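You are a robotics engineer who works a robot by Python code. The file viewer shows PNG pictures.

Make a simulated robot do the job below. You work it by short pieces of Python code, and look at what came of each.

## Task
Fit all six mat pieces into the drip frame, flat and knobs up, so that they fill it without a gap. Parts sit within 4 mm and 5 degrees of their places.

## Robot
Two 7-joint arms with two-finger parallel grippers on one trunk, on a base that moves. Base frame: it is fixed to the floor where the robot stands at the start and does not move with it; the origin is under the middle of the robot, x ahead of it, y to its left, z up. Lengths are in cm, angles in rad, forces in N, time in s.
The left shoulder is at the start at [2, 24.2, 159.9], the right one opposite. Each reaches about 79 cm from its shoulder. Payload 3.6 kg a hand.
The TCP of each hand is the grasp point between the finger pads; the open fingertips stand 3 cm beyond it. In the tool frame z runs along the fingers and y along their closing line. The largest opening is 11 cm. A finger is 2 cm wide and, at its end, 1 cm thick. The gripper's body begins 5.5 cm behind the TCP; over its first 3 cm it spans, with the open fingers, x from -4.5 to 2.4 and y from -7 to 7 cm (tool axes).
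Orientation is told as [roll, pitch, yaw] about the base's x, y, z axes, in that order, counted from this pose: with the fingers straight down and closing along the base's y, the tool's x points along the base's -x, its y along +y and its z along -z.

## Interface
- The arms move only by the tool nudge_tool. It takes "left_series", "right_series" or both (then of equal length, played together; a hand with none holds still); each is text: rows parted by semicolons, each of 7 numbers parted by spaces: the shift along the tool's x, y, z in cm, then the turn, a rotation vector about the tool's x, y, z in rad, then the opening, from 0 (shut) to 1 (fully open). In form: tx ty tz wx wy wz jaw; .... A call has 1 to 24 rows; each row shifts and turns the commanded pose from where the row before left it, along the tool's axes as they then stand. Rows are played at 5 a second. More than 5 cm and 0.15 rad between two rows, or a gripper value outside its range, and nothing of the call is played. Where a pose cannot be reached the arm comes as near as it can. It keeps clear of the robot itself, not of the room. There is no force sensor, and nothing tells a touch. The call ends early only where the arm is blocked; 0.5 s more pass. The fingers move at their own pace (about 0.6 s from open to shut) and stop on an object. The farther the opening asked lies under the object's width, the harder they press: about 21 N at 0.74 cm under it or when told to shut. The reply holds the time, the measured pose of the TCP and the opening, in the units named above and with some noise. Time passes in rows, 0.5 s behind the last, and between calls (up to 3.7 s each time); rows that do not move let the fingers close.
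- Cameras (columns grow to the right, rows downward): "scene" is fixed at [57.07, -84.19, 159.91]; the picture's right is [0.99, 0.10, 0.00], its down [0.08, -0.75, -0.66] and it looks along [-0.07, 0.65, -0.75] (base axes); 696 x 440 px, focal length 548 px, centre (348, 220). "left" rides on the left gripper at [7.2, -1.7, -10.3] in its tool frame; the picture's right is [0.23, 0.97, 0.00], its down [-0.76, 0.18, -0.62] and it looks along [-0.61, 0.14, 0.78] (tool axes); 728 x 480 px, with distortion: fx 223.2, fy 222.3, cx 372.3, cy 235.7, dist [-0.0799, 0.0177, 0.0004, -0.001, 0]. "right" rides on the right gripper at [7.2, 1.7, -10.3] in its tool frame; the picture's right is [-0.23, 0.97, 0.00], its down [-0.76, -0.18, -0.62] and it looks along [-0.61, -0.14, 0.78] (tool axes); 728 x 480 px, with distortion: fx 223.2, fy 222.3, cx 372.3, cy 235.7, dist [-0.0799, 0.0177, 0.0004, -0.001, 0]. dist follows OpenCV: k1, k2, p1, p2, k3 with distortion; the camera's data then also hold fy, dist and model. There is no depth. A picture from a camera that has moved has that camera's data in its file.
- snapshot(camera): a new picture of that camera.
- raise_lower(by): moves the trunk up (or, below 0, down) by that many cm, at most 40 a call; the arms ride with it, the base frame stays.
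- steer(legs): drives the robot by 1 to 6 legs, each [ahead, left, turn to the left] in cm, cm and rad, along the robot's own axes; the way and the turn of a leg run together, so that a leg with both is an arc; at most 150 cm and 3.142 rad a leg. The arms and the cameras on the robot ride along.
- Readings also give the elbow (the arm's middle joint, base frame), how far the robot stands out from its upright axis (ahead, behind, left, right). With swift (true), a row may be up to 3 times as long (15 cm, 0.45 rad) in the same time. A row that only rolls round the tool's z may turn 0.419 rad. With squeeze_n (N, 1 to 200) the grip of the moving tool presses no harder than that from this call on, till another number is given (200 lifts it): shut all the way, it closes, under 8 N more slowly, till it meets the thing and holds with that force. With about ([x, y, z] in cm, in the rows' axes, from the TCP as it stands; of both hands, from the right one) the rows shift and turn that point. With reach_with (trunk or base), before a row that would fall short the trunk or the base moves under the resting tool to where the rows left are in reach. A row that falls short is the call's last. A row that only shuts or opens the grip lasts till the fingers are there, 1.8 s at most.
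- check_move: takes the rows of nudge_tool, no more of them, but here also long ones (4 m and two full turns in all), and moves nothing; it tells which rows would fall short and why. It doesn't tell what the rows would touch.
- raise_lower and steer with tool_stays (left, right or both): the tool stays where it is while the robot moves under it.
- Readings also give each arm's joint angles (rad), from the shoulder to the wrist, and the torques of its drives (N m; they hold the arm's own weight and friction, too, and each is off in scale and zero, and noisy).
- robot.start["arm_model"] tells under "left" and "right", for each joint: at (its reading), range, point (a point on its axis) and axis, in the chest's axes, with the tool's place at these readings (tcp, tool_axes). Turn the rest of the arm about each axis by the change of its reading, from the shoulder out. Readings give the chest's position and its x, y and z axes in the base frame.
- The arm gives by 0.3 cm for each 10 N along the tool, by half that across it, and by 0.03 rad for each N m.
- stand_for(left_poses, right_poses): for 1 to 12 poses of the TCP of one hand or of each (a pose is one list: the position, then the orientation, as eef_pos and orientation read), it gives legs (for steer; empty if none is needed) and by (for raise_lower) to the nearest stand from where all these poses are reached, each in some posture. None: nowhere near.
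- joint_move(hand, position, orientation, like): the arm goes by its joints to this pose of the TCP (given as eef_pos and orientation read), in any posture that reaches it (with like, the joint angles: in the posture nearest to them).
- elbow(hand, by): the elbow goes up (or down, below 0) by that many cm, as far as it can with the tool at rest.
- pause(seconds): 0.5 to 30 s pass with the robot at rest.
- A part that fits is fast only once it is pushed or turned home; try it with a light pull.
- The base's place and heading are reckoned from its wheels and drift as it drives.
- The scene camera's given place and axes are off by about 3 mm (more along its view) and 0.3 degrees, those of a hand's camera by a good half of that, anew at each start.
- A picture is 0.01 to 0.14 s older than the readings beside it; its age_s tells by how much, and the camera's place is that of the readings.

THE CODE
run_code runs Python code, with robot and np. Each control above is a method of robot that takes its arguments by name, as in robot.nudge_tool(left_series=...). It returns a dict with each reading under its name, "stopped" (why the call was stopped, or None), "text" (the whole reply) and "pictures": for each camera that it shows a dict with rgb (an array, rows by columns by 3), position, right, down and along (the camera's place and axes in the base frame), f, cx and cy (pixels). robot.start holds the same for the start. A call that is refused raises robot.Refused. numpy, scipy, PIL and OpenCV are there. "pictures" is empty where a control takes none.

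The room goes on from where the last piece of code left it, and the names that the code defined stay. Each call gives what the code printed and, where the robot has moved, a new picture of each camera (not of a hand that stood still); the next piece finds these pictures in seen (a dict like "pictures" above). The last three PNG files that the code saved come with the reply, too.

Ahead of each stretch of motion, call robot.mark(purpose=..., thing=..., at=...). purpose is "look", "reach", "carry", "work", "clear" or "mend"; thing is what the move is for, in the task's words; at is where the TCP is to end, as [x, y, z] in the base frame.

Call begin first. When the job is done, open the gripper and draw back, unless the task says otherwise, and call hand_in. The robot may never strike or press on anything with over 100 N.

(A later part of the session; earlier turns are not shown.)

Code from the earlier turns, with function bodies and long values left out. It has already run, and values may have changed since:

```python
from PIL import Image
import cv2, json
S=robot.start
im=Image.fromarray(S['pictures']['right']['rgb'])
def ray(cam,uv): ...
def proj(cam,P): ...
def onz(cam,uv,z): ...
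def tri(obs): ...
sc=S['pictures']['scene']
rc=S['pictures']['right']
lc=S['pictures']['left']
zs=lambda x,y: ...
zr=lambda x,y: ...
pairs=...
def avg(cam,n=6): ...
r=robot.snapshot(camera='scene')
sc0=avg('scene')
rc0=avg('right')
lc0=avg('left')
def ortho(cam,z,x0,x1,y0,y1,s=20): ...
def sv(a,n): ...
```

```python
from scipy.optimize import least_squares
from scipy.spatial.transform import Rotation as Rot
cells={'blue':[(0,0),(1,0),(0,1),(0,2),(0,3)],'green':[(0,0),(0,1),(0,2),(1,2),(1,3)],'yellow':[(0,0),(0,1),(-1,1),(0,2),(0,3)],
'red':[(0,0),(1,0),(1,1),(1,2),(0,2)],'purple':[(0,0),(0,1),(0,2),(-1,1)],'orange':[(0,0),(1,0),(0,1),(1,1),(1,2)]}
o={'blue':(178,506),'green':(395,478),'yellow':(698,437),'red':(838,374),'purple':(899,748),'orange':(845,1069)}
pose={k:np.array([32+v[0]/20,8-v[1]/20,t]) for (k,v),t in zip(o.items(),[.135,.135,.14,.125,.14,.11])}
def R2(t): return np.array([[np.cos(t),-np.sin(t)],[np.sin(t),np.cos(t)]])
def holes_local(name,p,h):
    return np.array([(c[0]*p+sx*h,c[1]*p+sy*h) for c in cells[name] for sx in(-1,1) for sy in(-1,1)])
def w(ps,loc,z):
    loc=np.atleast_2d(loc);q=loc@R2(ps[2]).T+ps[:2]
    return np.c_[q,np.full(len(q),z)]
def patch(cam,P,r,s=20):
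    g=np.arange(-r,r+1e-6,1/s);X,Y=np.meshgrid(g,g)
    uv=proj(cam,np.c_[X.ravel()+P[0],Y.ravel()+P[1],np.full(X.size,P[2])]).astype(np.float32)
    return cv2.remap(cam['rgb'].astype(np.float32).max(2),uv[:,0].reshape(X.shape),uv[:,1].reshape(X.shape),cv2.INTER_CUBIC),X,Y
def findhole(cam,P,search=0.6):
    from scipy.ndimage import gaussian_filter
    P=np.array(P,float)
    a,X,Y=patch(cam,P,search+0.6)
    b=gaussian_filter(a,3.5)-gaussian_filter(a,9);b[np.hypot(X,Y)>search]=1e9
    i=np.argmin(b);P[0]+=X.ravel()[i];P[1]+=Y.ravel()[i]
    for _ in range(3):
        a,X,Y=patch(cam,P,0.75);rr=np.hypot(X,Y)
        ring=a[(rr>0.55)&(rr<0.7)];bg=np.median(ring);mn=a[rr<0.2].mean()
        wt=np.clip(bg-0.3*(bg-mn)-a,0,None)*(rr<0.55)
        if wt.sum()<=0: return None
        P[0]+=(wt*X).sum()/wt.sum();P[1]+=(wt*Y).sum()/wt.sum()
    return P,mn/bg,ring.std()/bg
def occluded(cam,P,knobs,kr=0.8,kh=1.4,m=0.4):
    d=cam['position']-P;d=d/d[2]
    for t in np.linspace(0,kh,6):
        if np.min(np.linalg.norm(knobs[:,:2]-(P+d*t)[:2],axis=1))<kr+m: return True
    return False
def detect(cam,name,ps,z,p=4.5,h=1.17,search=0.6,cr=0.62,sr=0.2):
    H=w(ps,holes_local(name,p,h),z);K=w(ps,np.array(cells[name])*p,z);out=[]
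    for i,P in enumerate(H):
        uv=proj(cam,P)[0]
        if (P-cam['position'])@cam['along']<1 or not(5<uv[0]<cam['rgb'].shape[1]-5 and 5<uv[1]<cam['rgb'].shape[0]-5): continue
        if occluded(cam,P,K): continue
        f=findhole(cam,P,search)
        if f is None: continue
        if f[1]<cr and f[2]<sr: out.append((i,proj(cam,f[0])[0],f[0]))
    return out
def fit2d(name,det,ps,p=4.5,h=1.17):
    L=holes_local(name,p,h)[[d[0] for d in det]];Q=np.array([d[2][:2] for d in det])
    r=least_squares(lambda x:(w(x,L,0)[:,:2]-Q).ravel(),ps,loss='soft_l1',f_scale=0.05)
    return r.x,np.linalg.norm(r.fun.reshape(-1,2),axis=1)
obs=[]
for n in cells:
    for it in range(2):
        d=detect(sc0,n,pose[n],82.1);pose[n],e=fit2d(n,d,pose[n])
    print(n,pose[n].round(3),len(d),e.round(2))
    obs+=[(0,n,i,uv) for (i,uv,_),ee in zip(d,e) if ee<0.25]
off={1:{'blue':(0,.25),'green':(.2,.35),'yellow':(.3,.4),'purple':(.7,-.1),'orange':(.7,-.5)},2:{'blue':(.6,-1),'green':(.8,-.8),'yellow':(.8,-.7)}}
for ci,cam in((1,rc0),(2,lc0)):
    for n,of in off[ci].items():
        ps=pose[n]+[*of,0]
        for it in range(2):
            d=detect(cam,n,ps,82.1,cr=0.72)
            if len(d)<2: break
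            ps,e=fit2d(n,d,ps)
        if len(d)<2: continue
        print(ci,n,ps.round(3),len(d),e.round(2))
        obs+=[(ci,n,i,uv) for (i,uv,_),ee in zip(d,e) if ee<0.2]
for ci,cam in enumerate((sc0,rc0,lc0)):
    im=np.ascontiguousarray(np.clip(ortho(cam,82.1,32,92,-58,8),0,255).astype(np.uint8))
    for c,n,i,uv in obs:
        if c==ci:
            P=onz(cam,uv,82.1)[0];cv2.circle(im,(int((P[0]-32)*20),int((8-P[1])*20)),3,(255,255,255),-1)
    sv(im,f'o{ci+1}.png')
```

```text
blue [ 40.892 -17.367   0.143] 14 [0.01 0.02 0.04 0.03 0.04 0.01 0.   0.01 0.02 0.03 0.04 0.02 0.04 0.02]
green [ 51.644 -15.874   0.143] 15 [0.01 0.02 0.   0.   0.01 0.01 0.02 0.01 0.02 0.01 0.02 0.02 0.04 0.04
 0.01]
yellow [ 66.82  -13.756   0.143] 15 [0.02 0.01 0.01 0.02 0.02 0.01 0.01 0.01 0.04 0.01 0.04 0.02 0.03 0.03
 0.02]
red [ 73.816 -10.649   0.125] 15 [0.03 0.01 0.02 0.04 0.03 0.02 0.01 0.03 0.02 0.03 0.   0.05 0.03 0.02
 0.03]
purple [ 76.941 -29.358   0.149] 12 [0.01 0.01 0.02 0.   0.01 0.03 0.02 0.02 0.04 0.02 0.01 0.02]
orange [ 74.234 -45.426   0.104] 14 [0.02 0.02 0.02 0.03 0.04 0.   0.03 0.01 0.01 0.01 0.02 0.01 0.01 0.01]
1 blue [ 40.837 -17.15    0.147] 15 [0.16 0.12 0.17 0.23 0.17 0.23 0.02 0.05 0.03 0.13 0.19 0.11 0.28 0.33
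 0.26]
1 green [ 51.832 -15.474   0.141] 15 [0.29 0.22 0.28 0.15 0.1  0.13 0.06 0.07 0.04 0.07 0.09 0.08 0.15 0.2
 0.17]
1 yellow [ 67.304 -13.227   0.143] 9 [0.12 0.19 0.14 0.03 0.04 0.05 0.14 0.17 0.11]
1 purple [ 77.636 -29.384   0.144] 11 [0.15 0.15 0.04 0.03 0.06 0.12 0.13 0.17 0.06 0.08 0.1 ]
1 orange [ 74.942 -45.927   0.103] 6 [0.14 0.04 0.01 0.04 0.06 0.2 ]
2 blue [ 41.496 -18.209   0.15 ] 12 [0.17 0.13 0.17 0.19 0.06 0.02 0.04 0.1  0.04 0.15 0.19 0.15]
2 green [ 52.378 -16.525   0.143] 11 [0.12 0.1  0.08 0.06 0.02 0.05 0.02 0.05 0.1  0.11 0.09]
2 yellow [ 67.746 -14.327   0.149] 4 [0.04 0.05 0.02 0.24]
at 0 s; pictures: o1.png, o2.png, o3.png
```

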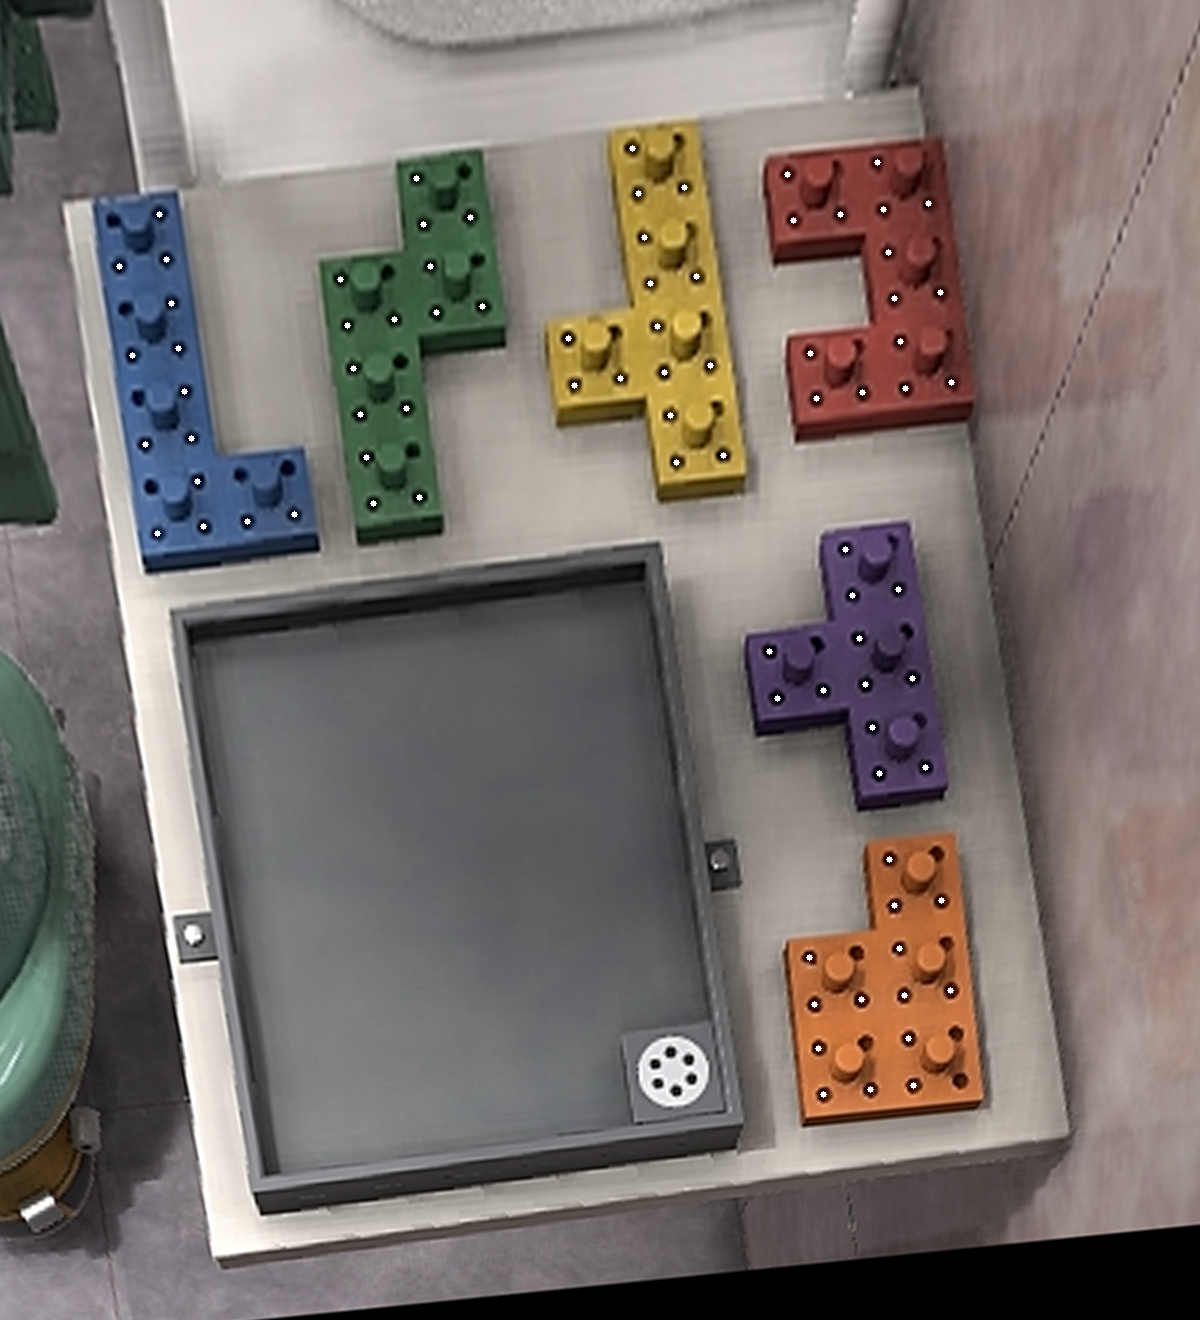

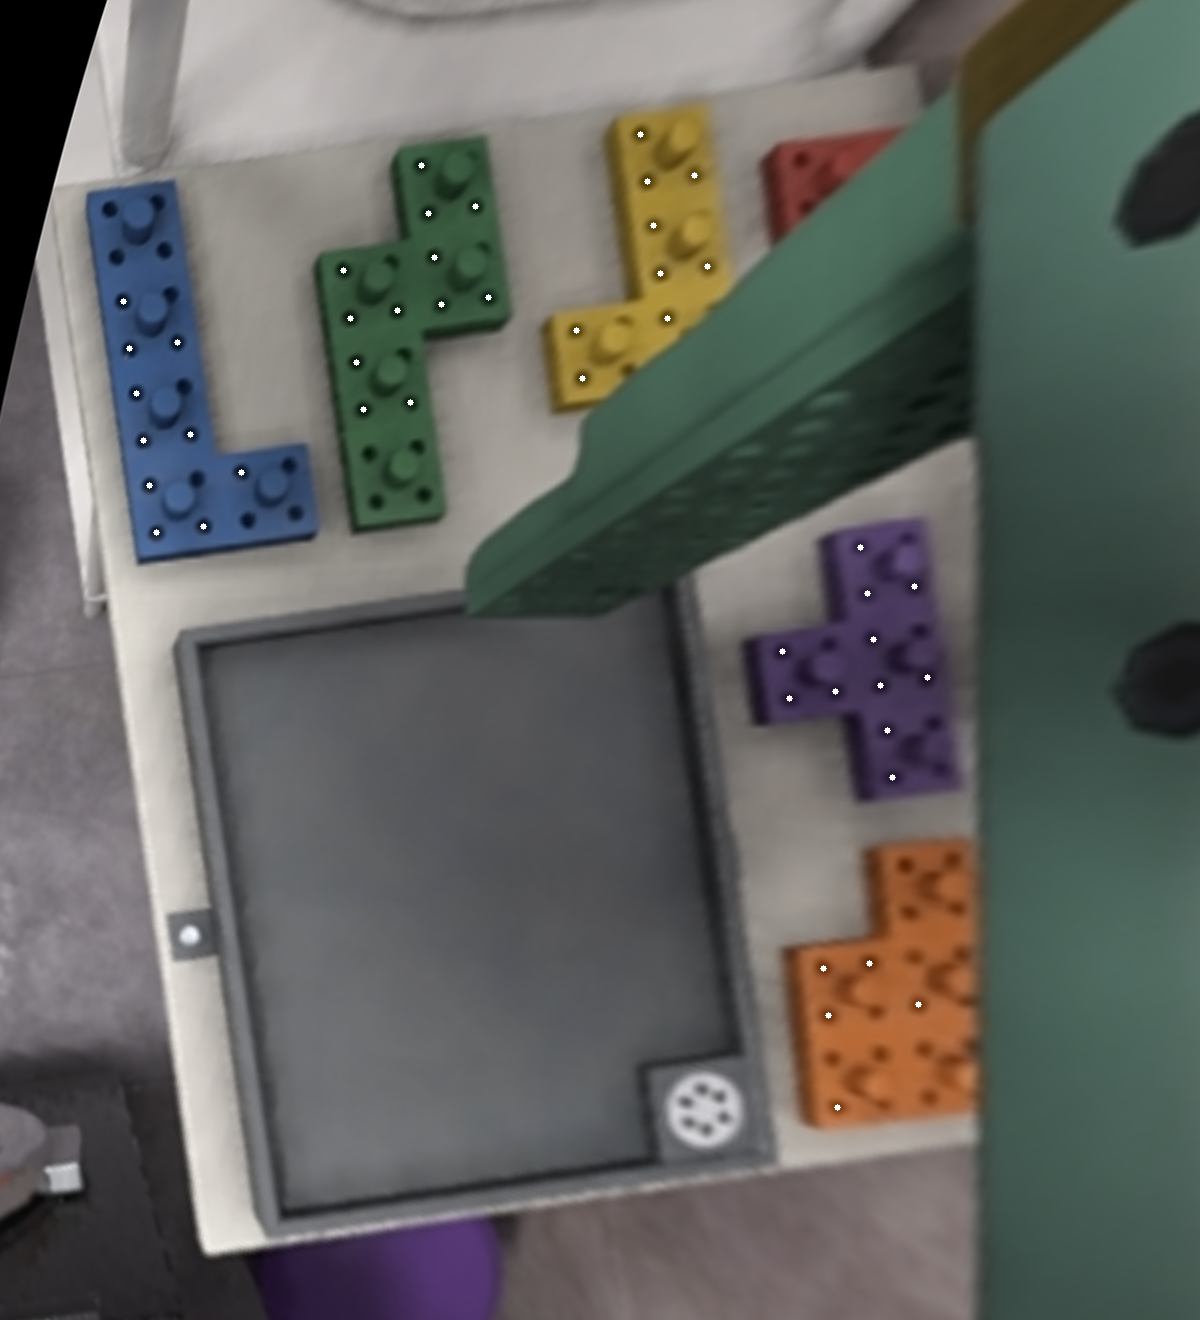

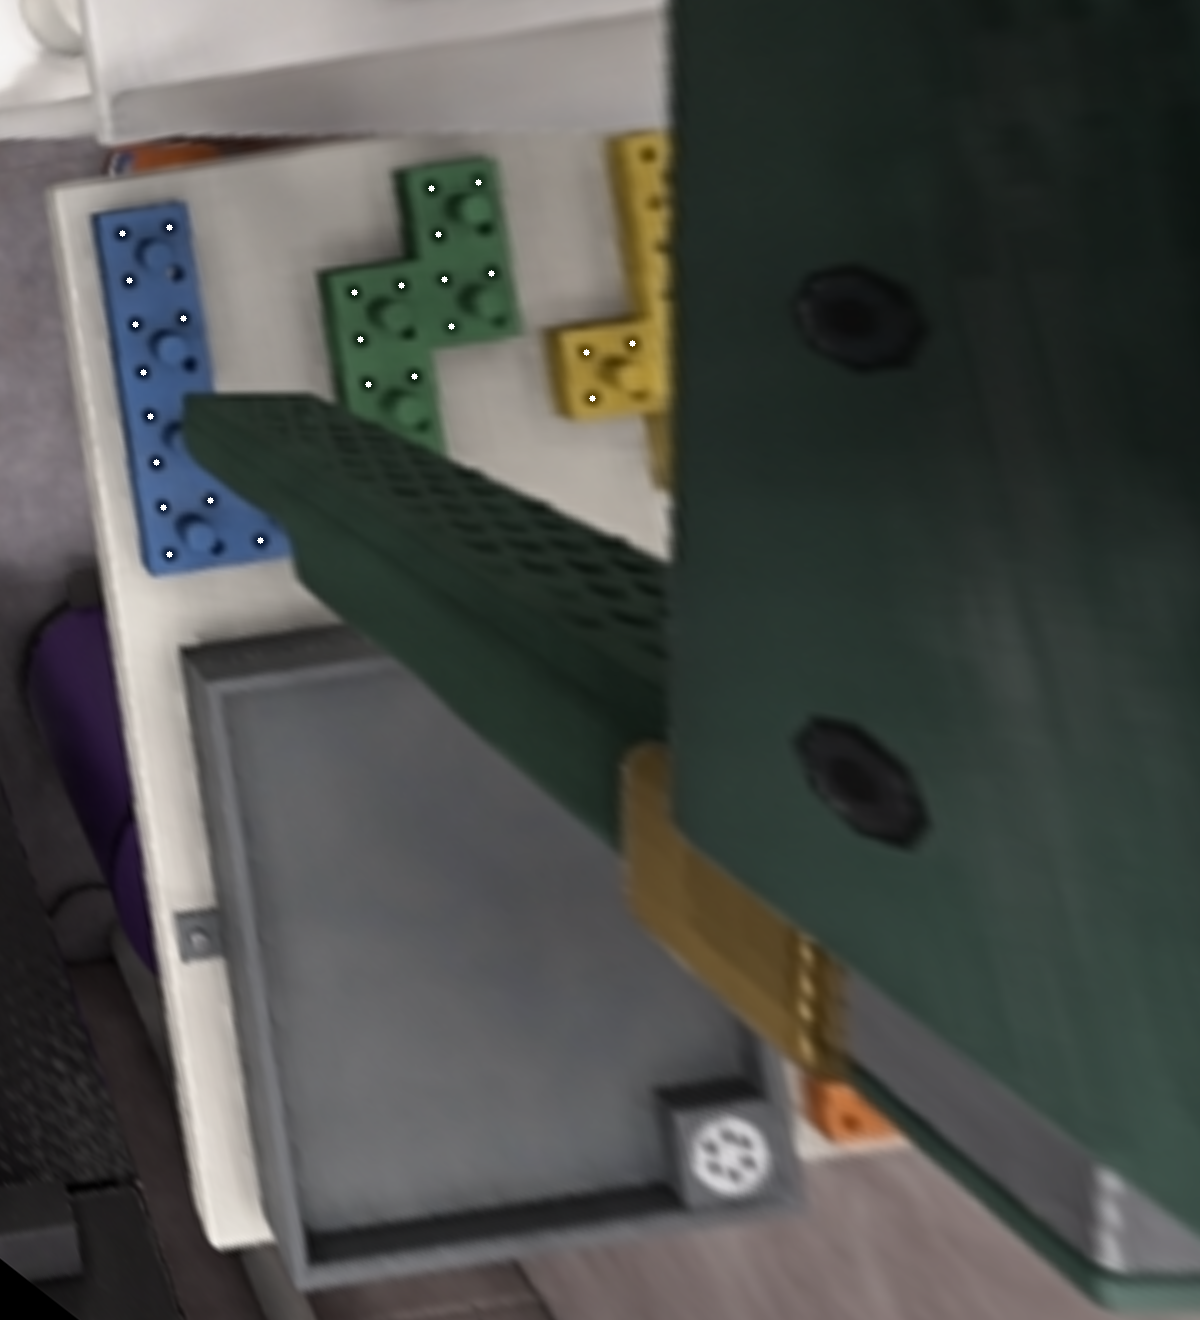

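```python
names=list(cells)
def adj(cam,e):
    # e: shift (camera axes), rotvec (camera axes)
    A=np.c_[cam['right'],cam['down'],cam['along']]
    U,_,Vt=np.linalg.svd(A);A=U@Vt
    c=dict(cam);c['position']=cam['position']+A@e[:3]
    B=A@Rot.from_rotvec(e[3:6]).as_matrix()
    c['right'],c['down'],c['along']=B.T
    return c
cams0=[sc0,rc0,lc0]
sig=np.array([[.3,.3,.5,.005,.005,.005],[.17,.17,.25,.003,.003,.003],[.17,.17,.25,.003,.003,.003]])
def res(x):
    z,p,h=x[:3];E=x[3:21].reshape(3,6);PS=x[21:].reshape(6,3);r=[]
    cs=[adj(c,e) for c,e in zip(cams0,E)]
    HH={n:w(PS[j],holes_local(n,p,h),z) for j,n in enumerate(names)}
    for ci in range(3):
        oo=[q for q in obs if q[0]==ci]
        r.append(((proj(cs[ci],[HH[n][i] for _,n,i,_ in oo])-[q[3] for q in oo])/0.15).ravel())
    r.append((E/sig).ravel())
    return np.concatenate(r)
x0=np.r_[82.5,4.5,1.17,np.zeros(18),np.concatenate([pose[n] for n in names])]
r=least_squares(res,x0,loss='soft_l1',x_scale='jac');x=r.x
sd=np.sqrt(np.diag(np.linalg.inv(r.jac.T@r.jac)))
np.set_printoptions(suppress=True,precision=3,linewidth=150)
print(x[:3],sd[:3],np.sqrt(np.mean(r.fun**2)));print(x[3:21].reshape(3,6));print(x[21:].reshape(6,3));print(sd[21:].reshape(6,3))
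ZT,PITCH,HO=x[:3];E=x[3:21].reshape(3,6).copy();pose={n:x[21+3*j:24+3*j].copy() for j,n in enumerate(names)}
cs=[adj(c,e) for c,e in zip(cams0,E)]
# tiling: cols 0..4 (x), rows 0..5 (y), drain (4,0)
def rot(c,k):
    for _ in range(k%4): c=(-c[1],c[0])
    return c
free={(i,j) for i in range(5) for j in range(6)}-{(4,0)}
sols=[]
def solve(fr,left,acc):
    if not left: sols.append(acc);return
    t=min(fr)
    for n in left:
        for k in range(4):
            cc=[rot(c,k) for c in cells[n]]
            for a in cc:
                of=(t[0]-a[0],t[1]-a[1]);s={(c[0]+of[0],c[1]+of[1]) for c in cc}
                if s<=fr: solve(fr-s,[m for m in left if m!=n],{**acc,n:(k,of)})
solve(free,names,{})
for s in sols:
    print(s);g={}
    for n,(k,of) in s.items():
        for c in cells[n]: c=rot(c,k);g[(c[0]+of[0],c[1]+of[1])]=n[0].upper()
    for j in range(5,-1,-1): print(' '.join(g.get((i,j),'#') for i in range(5)))
```

```text
[83.287  4.488  1.156] [0.3   0.023 0.006] 0.5181564950097017
[[-0.277 -0.001 -0.382  0.004  0.002 -0.005]
 [ 0.065 -0.029  0.364 -0.004  0.002 -0.001]
 [-0.024  0.05  -0.11  -0.001  0.     0.001]]
[[ 40.998 -17.876   0.145]
 [ 51.652 -16.317   0.146]
 [ 66.725 -14.103   0.146]
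 [ 73.67  -10.939   0.127]
 [ 76.802 -29.605   0.15 ]
 [ 74.119 -45.621   0.107]]
[[0.187 0.137 0.002]
 [0.213 0.144 0.002]
 [0.268 0.159 0.003]
 [0.299 0.174 0.003]
 [0.309 0.165 0.003]
 [0.301 0.196 0.003]]
{'yellow': (3, (0, 0)), 'orange': (2, (1, 3)), 'blue': (3, (0, 5)), 'purple': (1, (3, 4)), 'red': (3, (2, 2)), 'green': (2, (4, 5))}
B B B B G
B P P P G
O O P G G
O O R G R
O Y R R R
Y Y Y Y #
at 0 s; pictures: none, as the robot has not moved
```

```python
sv(cv2.resize(sc0['rgb'][0:240,150:400],None,fx=5,fy=5,interpolation=cv2.INTER_CUBIC),'z.png')
sv(cv2.resize(sc0['rgb'][0:440,420:696],None,fx=3.5,fy=3.5,interpolation=cv2.INTER_CUBIC),'z2.png')
sv(cv2.resize(sc0['rgb'][300:410,400:550],None,fx=10,fy=10,interpolation=cv2.INTER_CUBIC),'z3.png')
def P6(x,y,z,yaw): return [x,y,z,0,0,yaw]
print(robot.stand_for(right_poses=[P6(40,-11,86.5,.145),P6(66,-7,86.5,.145),P6(76,-6,86.5,.145),P6(76,-41,86.5,.145+1.57),P6(52,-50,86.5,.145-1.57)]))
for p in [P6(40,-11,86.5,.145),P6(66,-7,86.5,.145),P6(76,-6,86.5,.145),P6(76,-41,86.5,.145+1.57),P6(52,-50,86.5,.145-1.57)]:
    print(p,robot.stand_for(right_poses=[p])['text'])
```

```text
{'stopped': None, 'text': 'legs: [[15.0, -15.0, 0.0], [0.0, 0.0, 1.047]]\nby: -30.0', 'legs': [[15.0, -15.0, 0.0], [0.0, 0.0, 1.047]], 'by': -30.0, 'pictures': {}}
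[40, -11, 86.5, 0, 0, 0.145] legs: []
by: -30.0
[66, -7, 86.5, 0, 0, 0.145] legs: [[7.5, 0.0, 0.0]]
by: -60.0
[76, -6, 86.5, 0, 0, 0.145] legs: [[7.5, 7.5, 0.0], [0.0, 0.0, 0.262]]
by: -60.0
[76, -41, 86.5, 0, 0, 1.715] legs: [[15.0, -15.0, 0.0], [0.0, 0.0, 0.262]]
by: -50.0
[52, -50, 86.5, 0, 0, -1.425] legs: [[7.5, 0.0, 0.0]]
by: -40.0
at 0 s; pictures: scene, z.png, z2.png, z3.png
```

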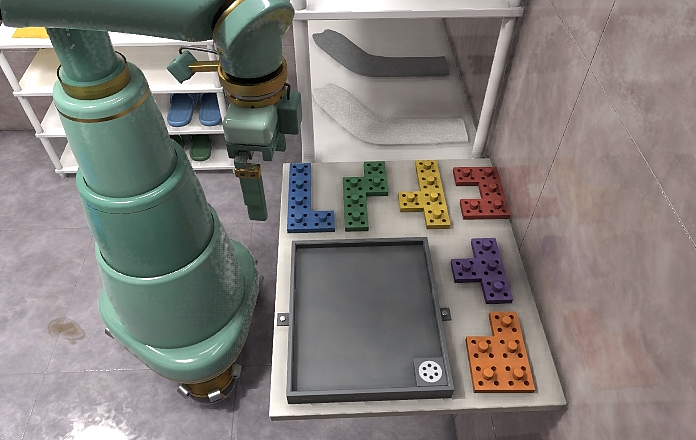

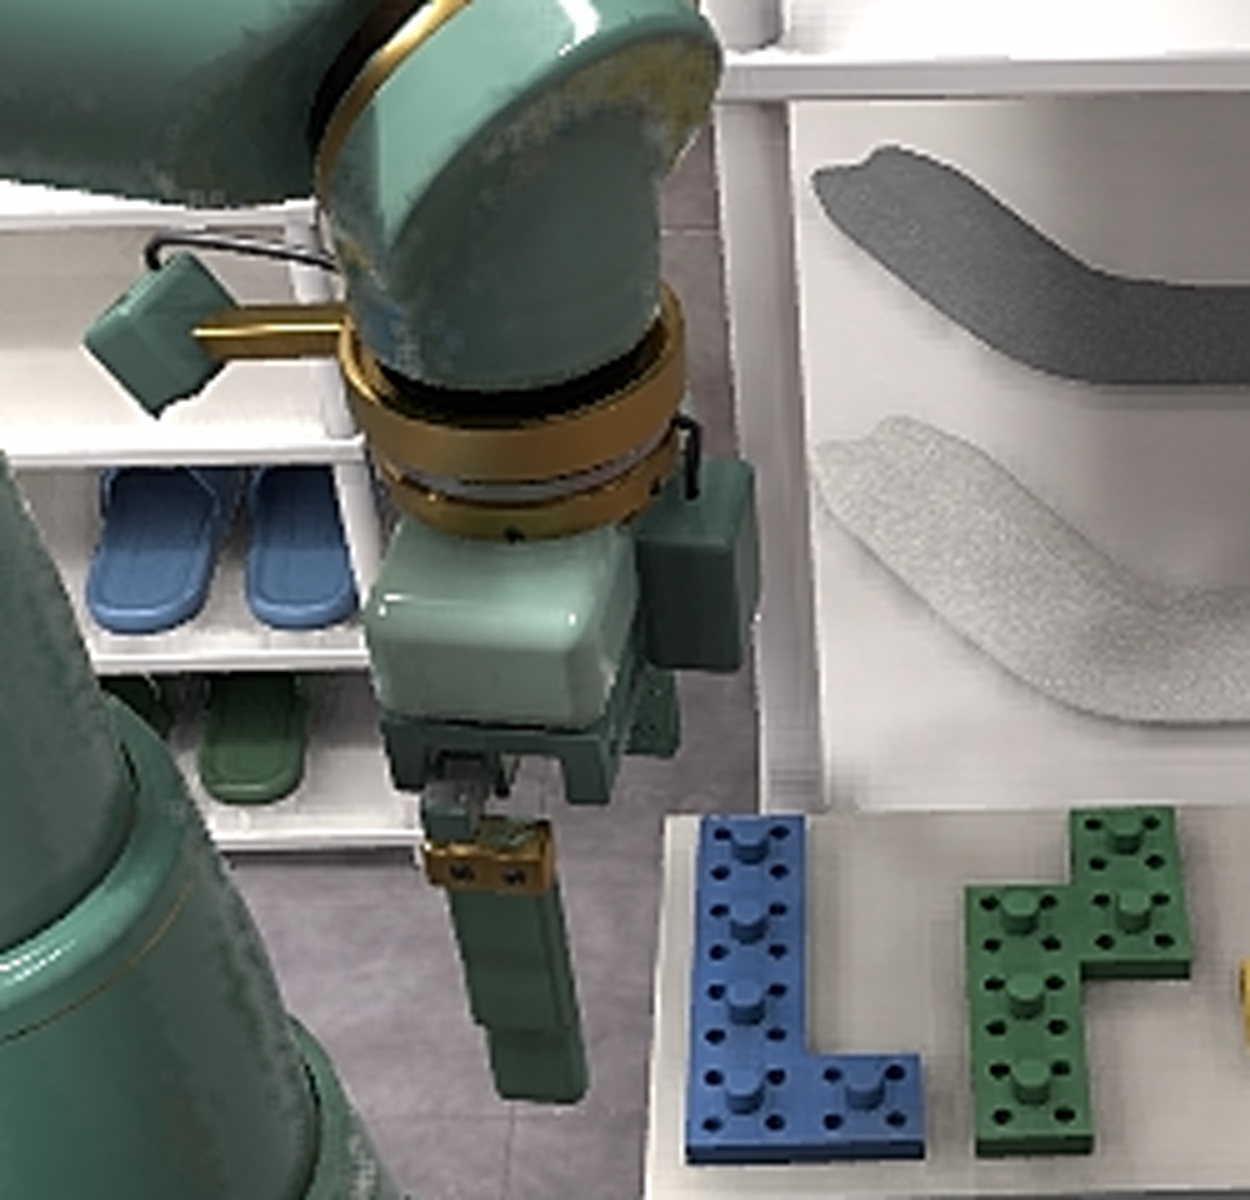

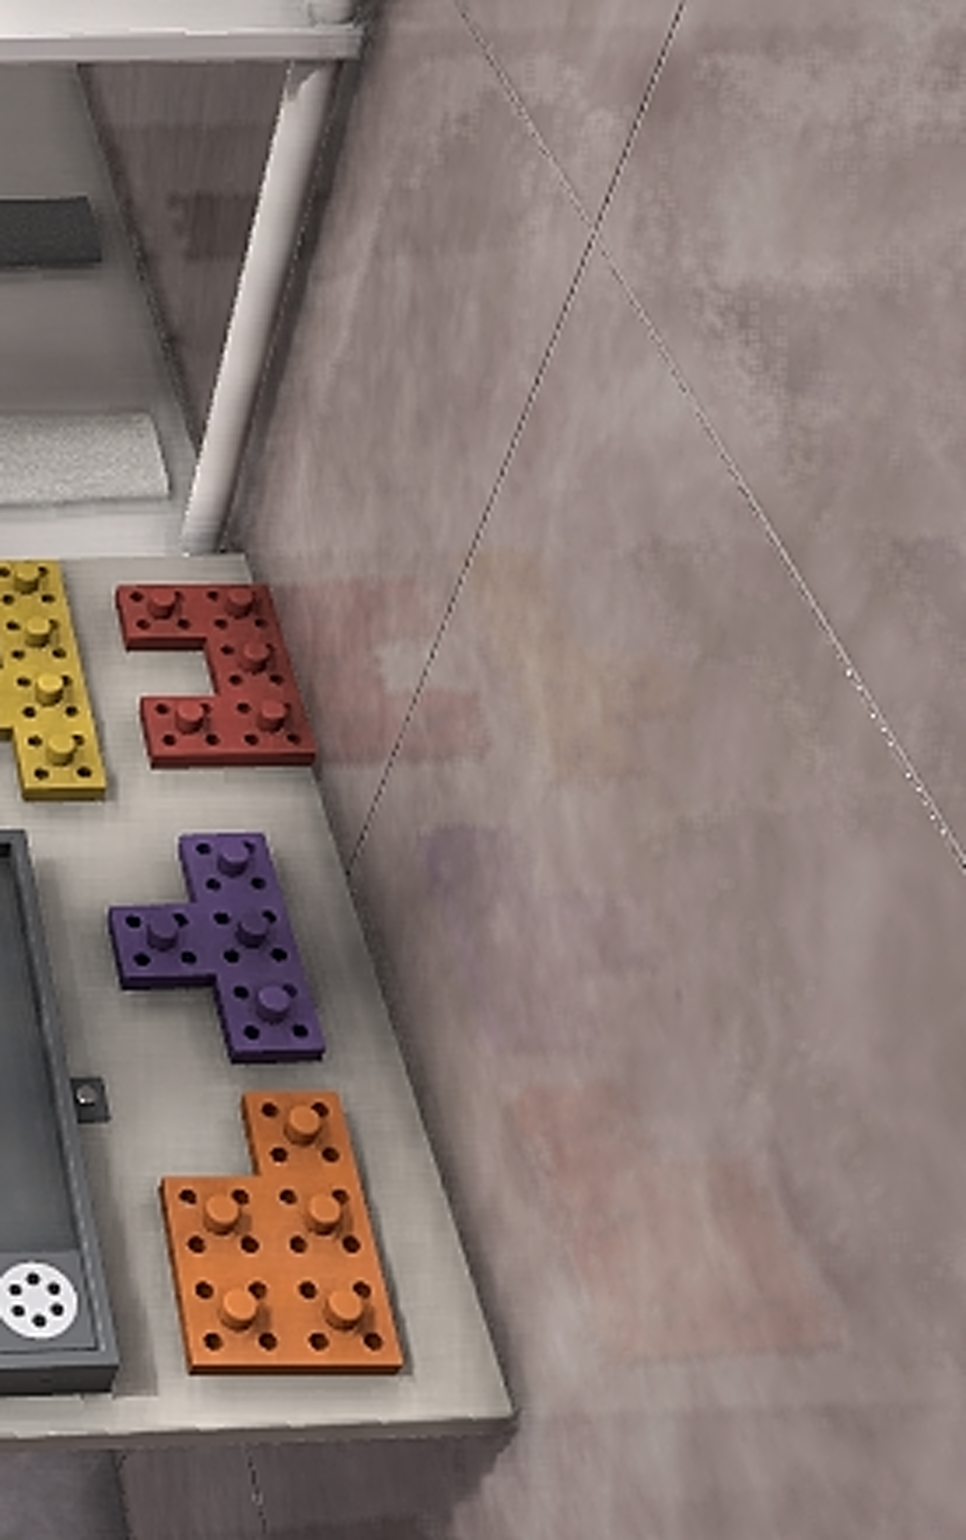

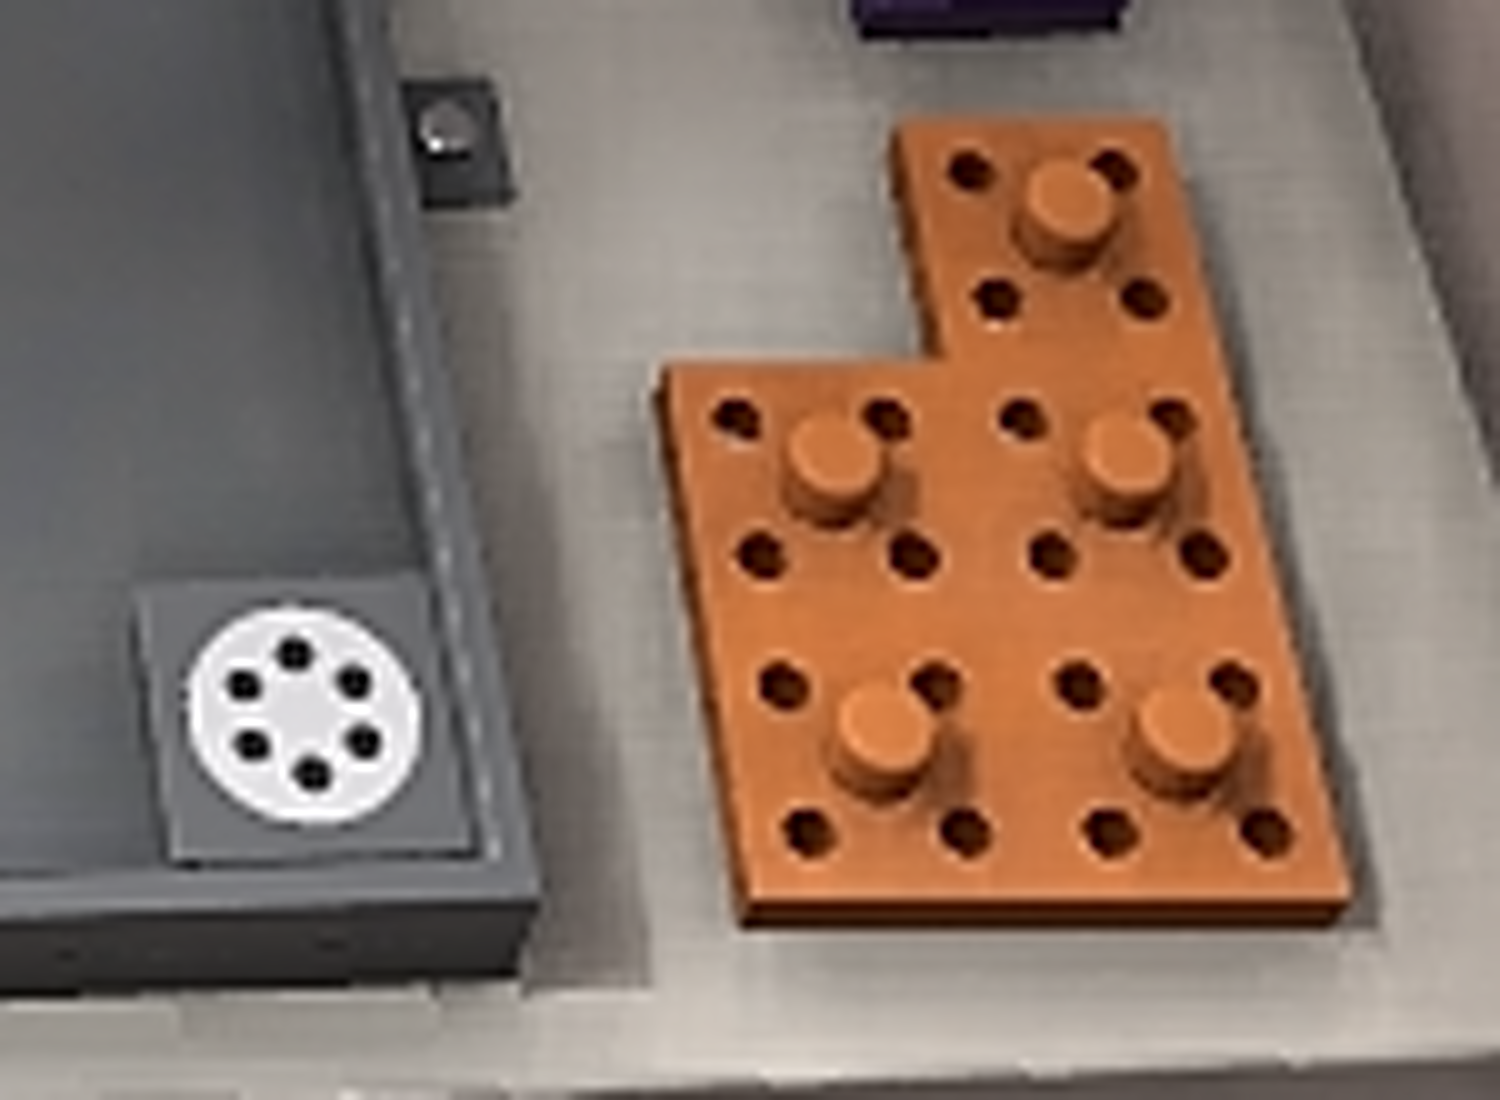

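```python
o2w=lambda px,py,z=82.1:np.array([32+px/20,8-py/20,z])
def ouv(ci,px,py): return proj(cams0[ci],o2w(px,py))[0]
def T(lst): 
    p,e=tri([(cs[ci],ouv(ci,px,py)) for ci,px,py in lst]);return p.round(2),e
print('drain',T([(0,673,1071),(1,705,1110),(2,729,1156)]))
print('frame out top NL',T([(0,170,610),(1,184,634),(2,208,682)]))
print('frame out top SL',T([(0,253,1193),(1,271,1234),(2,302,1290)]))
print('frame out top SR',T([(0,742,1125),(1,776,1160),(2,805,1207)]))
print('frame in top NL',T([(0,187,626),(1,200,647),(2,226,695)]))
print('frame bottom NL',T([(1,174,638),(2,181,648)]))
print('table SL',T([(0,216,1258),(1,204,1254),(2,222,1248)]))
print('table NL',T([(0,63,203),(2,56,190)]))
print('screw',T([(0,193,935),(1,189,935),(2,200,938)]))
print('knob top blue0',T([(0,175,492),(1,179,496),(2,200,537)]))
print('knob top green3',T([(0,443,178),(1,457,171),(2,474,210)]))
c=cs[0]
for z in (82.1,82.3):
  print('wall edge',onz(c,[ouv(0,918,88),ouv(0,990,570),ouv(0,1070,1135),ouv(0,63,203),ouv(0,216,1258)],z))
sv(cv2.resize(lc0['rgb'][0:330,300:728],None,fx=3.5,fy=3.5,interpolation=cv2.INTER_CUBIC),'z.png')
sv(cv2.resize(rc0['rgb'][0:330,0:400],None,fx=3.5,fy=3.5,interpolation=cv2.INTER_CUBIC),'z2.png')
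sv(cv2.resize(lc0['rgb'][0:200,0:400],None,fx=3.5,fy=3.5,interpolation=cv2.INTER_CUBIC),'z3.png')
```

```text
drain (array([ 65.43, -46.61,  84.95]), [array([0.07, 0.04]), array([ 0.06, -0.05]), array([-0.08,  0.  ])])
frame out top NL (array([ 41.06, -24.43,  84.98]), [array([0.34, 0.47]), array([ 0.68, -0.66]), array([-0.38,  0.06])])
frame out top SL (array([ 45.2 , -52.53,  85.06]), [array([ 0.87, -0.83]), array([-0.85,  0.19]), array([ 0.39, -0.58])])
frame out top SR (array([ 68.89, -49.05,  84.84]), [array([ 0.71, -0.68]), array([-0.18,  0.17]), array([-0.07, -0.57])])
frame in top NL (array([ 41.87, -25.07,  84.91]), [array([0.4 , 0.12]), array([ 0.35, -0.22]), array([-0.33, -0.28])])
frame bottom NL (array([ 40.9 , -24.12,  82.66]), [array([-0.15, -0.32]), array([0.11, 0.29])])
table SL (array([ 42.83, -54.59,  82.02]), [array([ 0.46, -0.5 ]), array([0.5 , 1.31]), array([-1.26, -1.82])])
table NL (array([34.89, -1.48, 82.08]), [array([-0.12,  0.06]), array([0.04, 0.15])])
screw (array([ 41.74, -38.65,  82.51]), [array([ 0.52, -0.08]), array([0.14, 0.02]), array([-0.42, -0.5 ])])
knob top blue0 (array([ 41.01, -17.88,  84.24]), [array([-0.15, -0.26]), array([-0.42,  0.31]), array([ 0.16, -0.02])])
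knob top green3 (array([54.14, -2.35, 84.21]), [array([0.02, 0.01]), array([0.07, 0.02]), array([-0.02, -0.05])])
wall edge [[ 78.045   4.678  82.1  ]
 [ 81.705 -19.752  82.1  ]
 [ 85.762 -48.31   82.1  ]
 [ 34.922  -1.481  82.1  ]
 [ 42.789 -54.695  82.1  ]]
wall edge [[ 77.99    4.45   82.3  ]
 [ 81.642 -19.918  82.3  ]
 [ 85.688 -48.403  82.3  ]
 [ 34.978  -1.693  82.3  ]
 [ 42.825 -54.771  82.3  ]]
at 0 s; pictures: z.png, z2.png, z3.png
```

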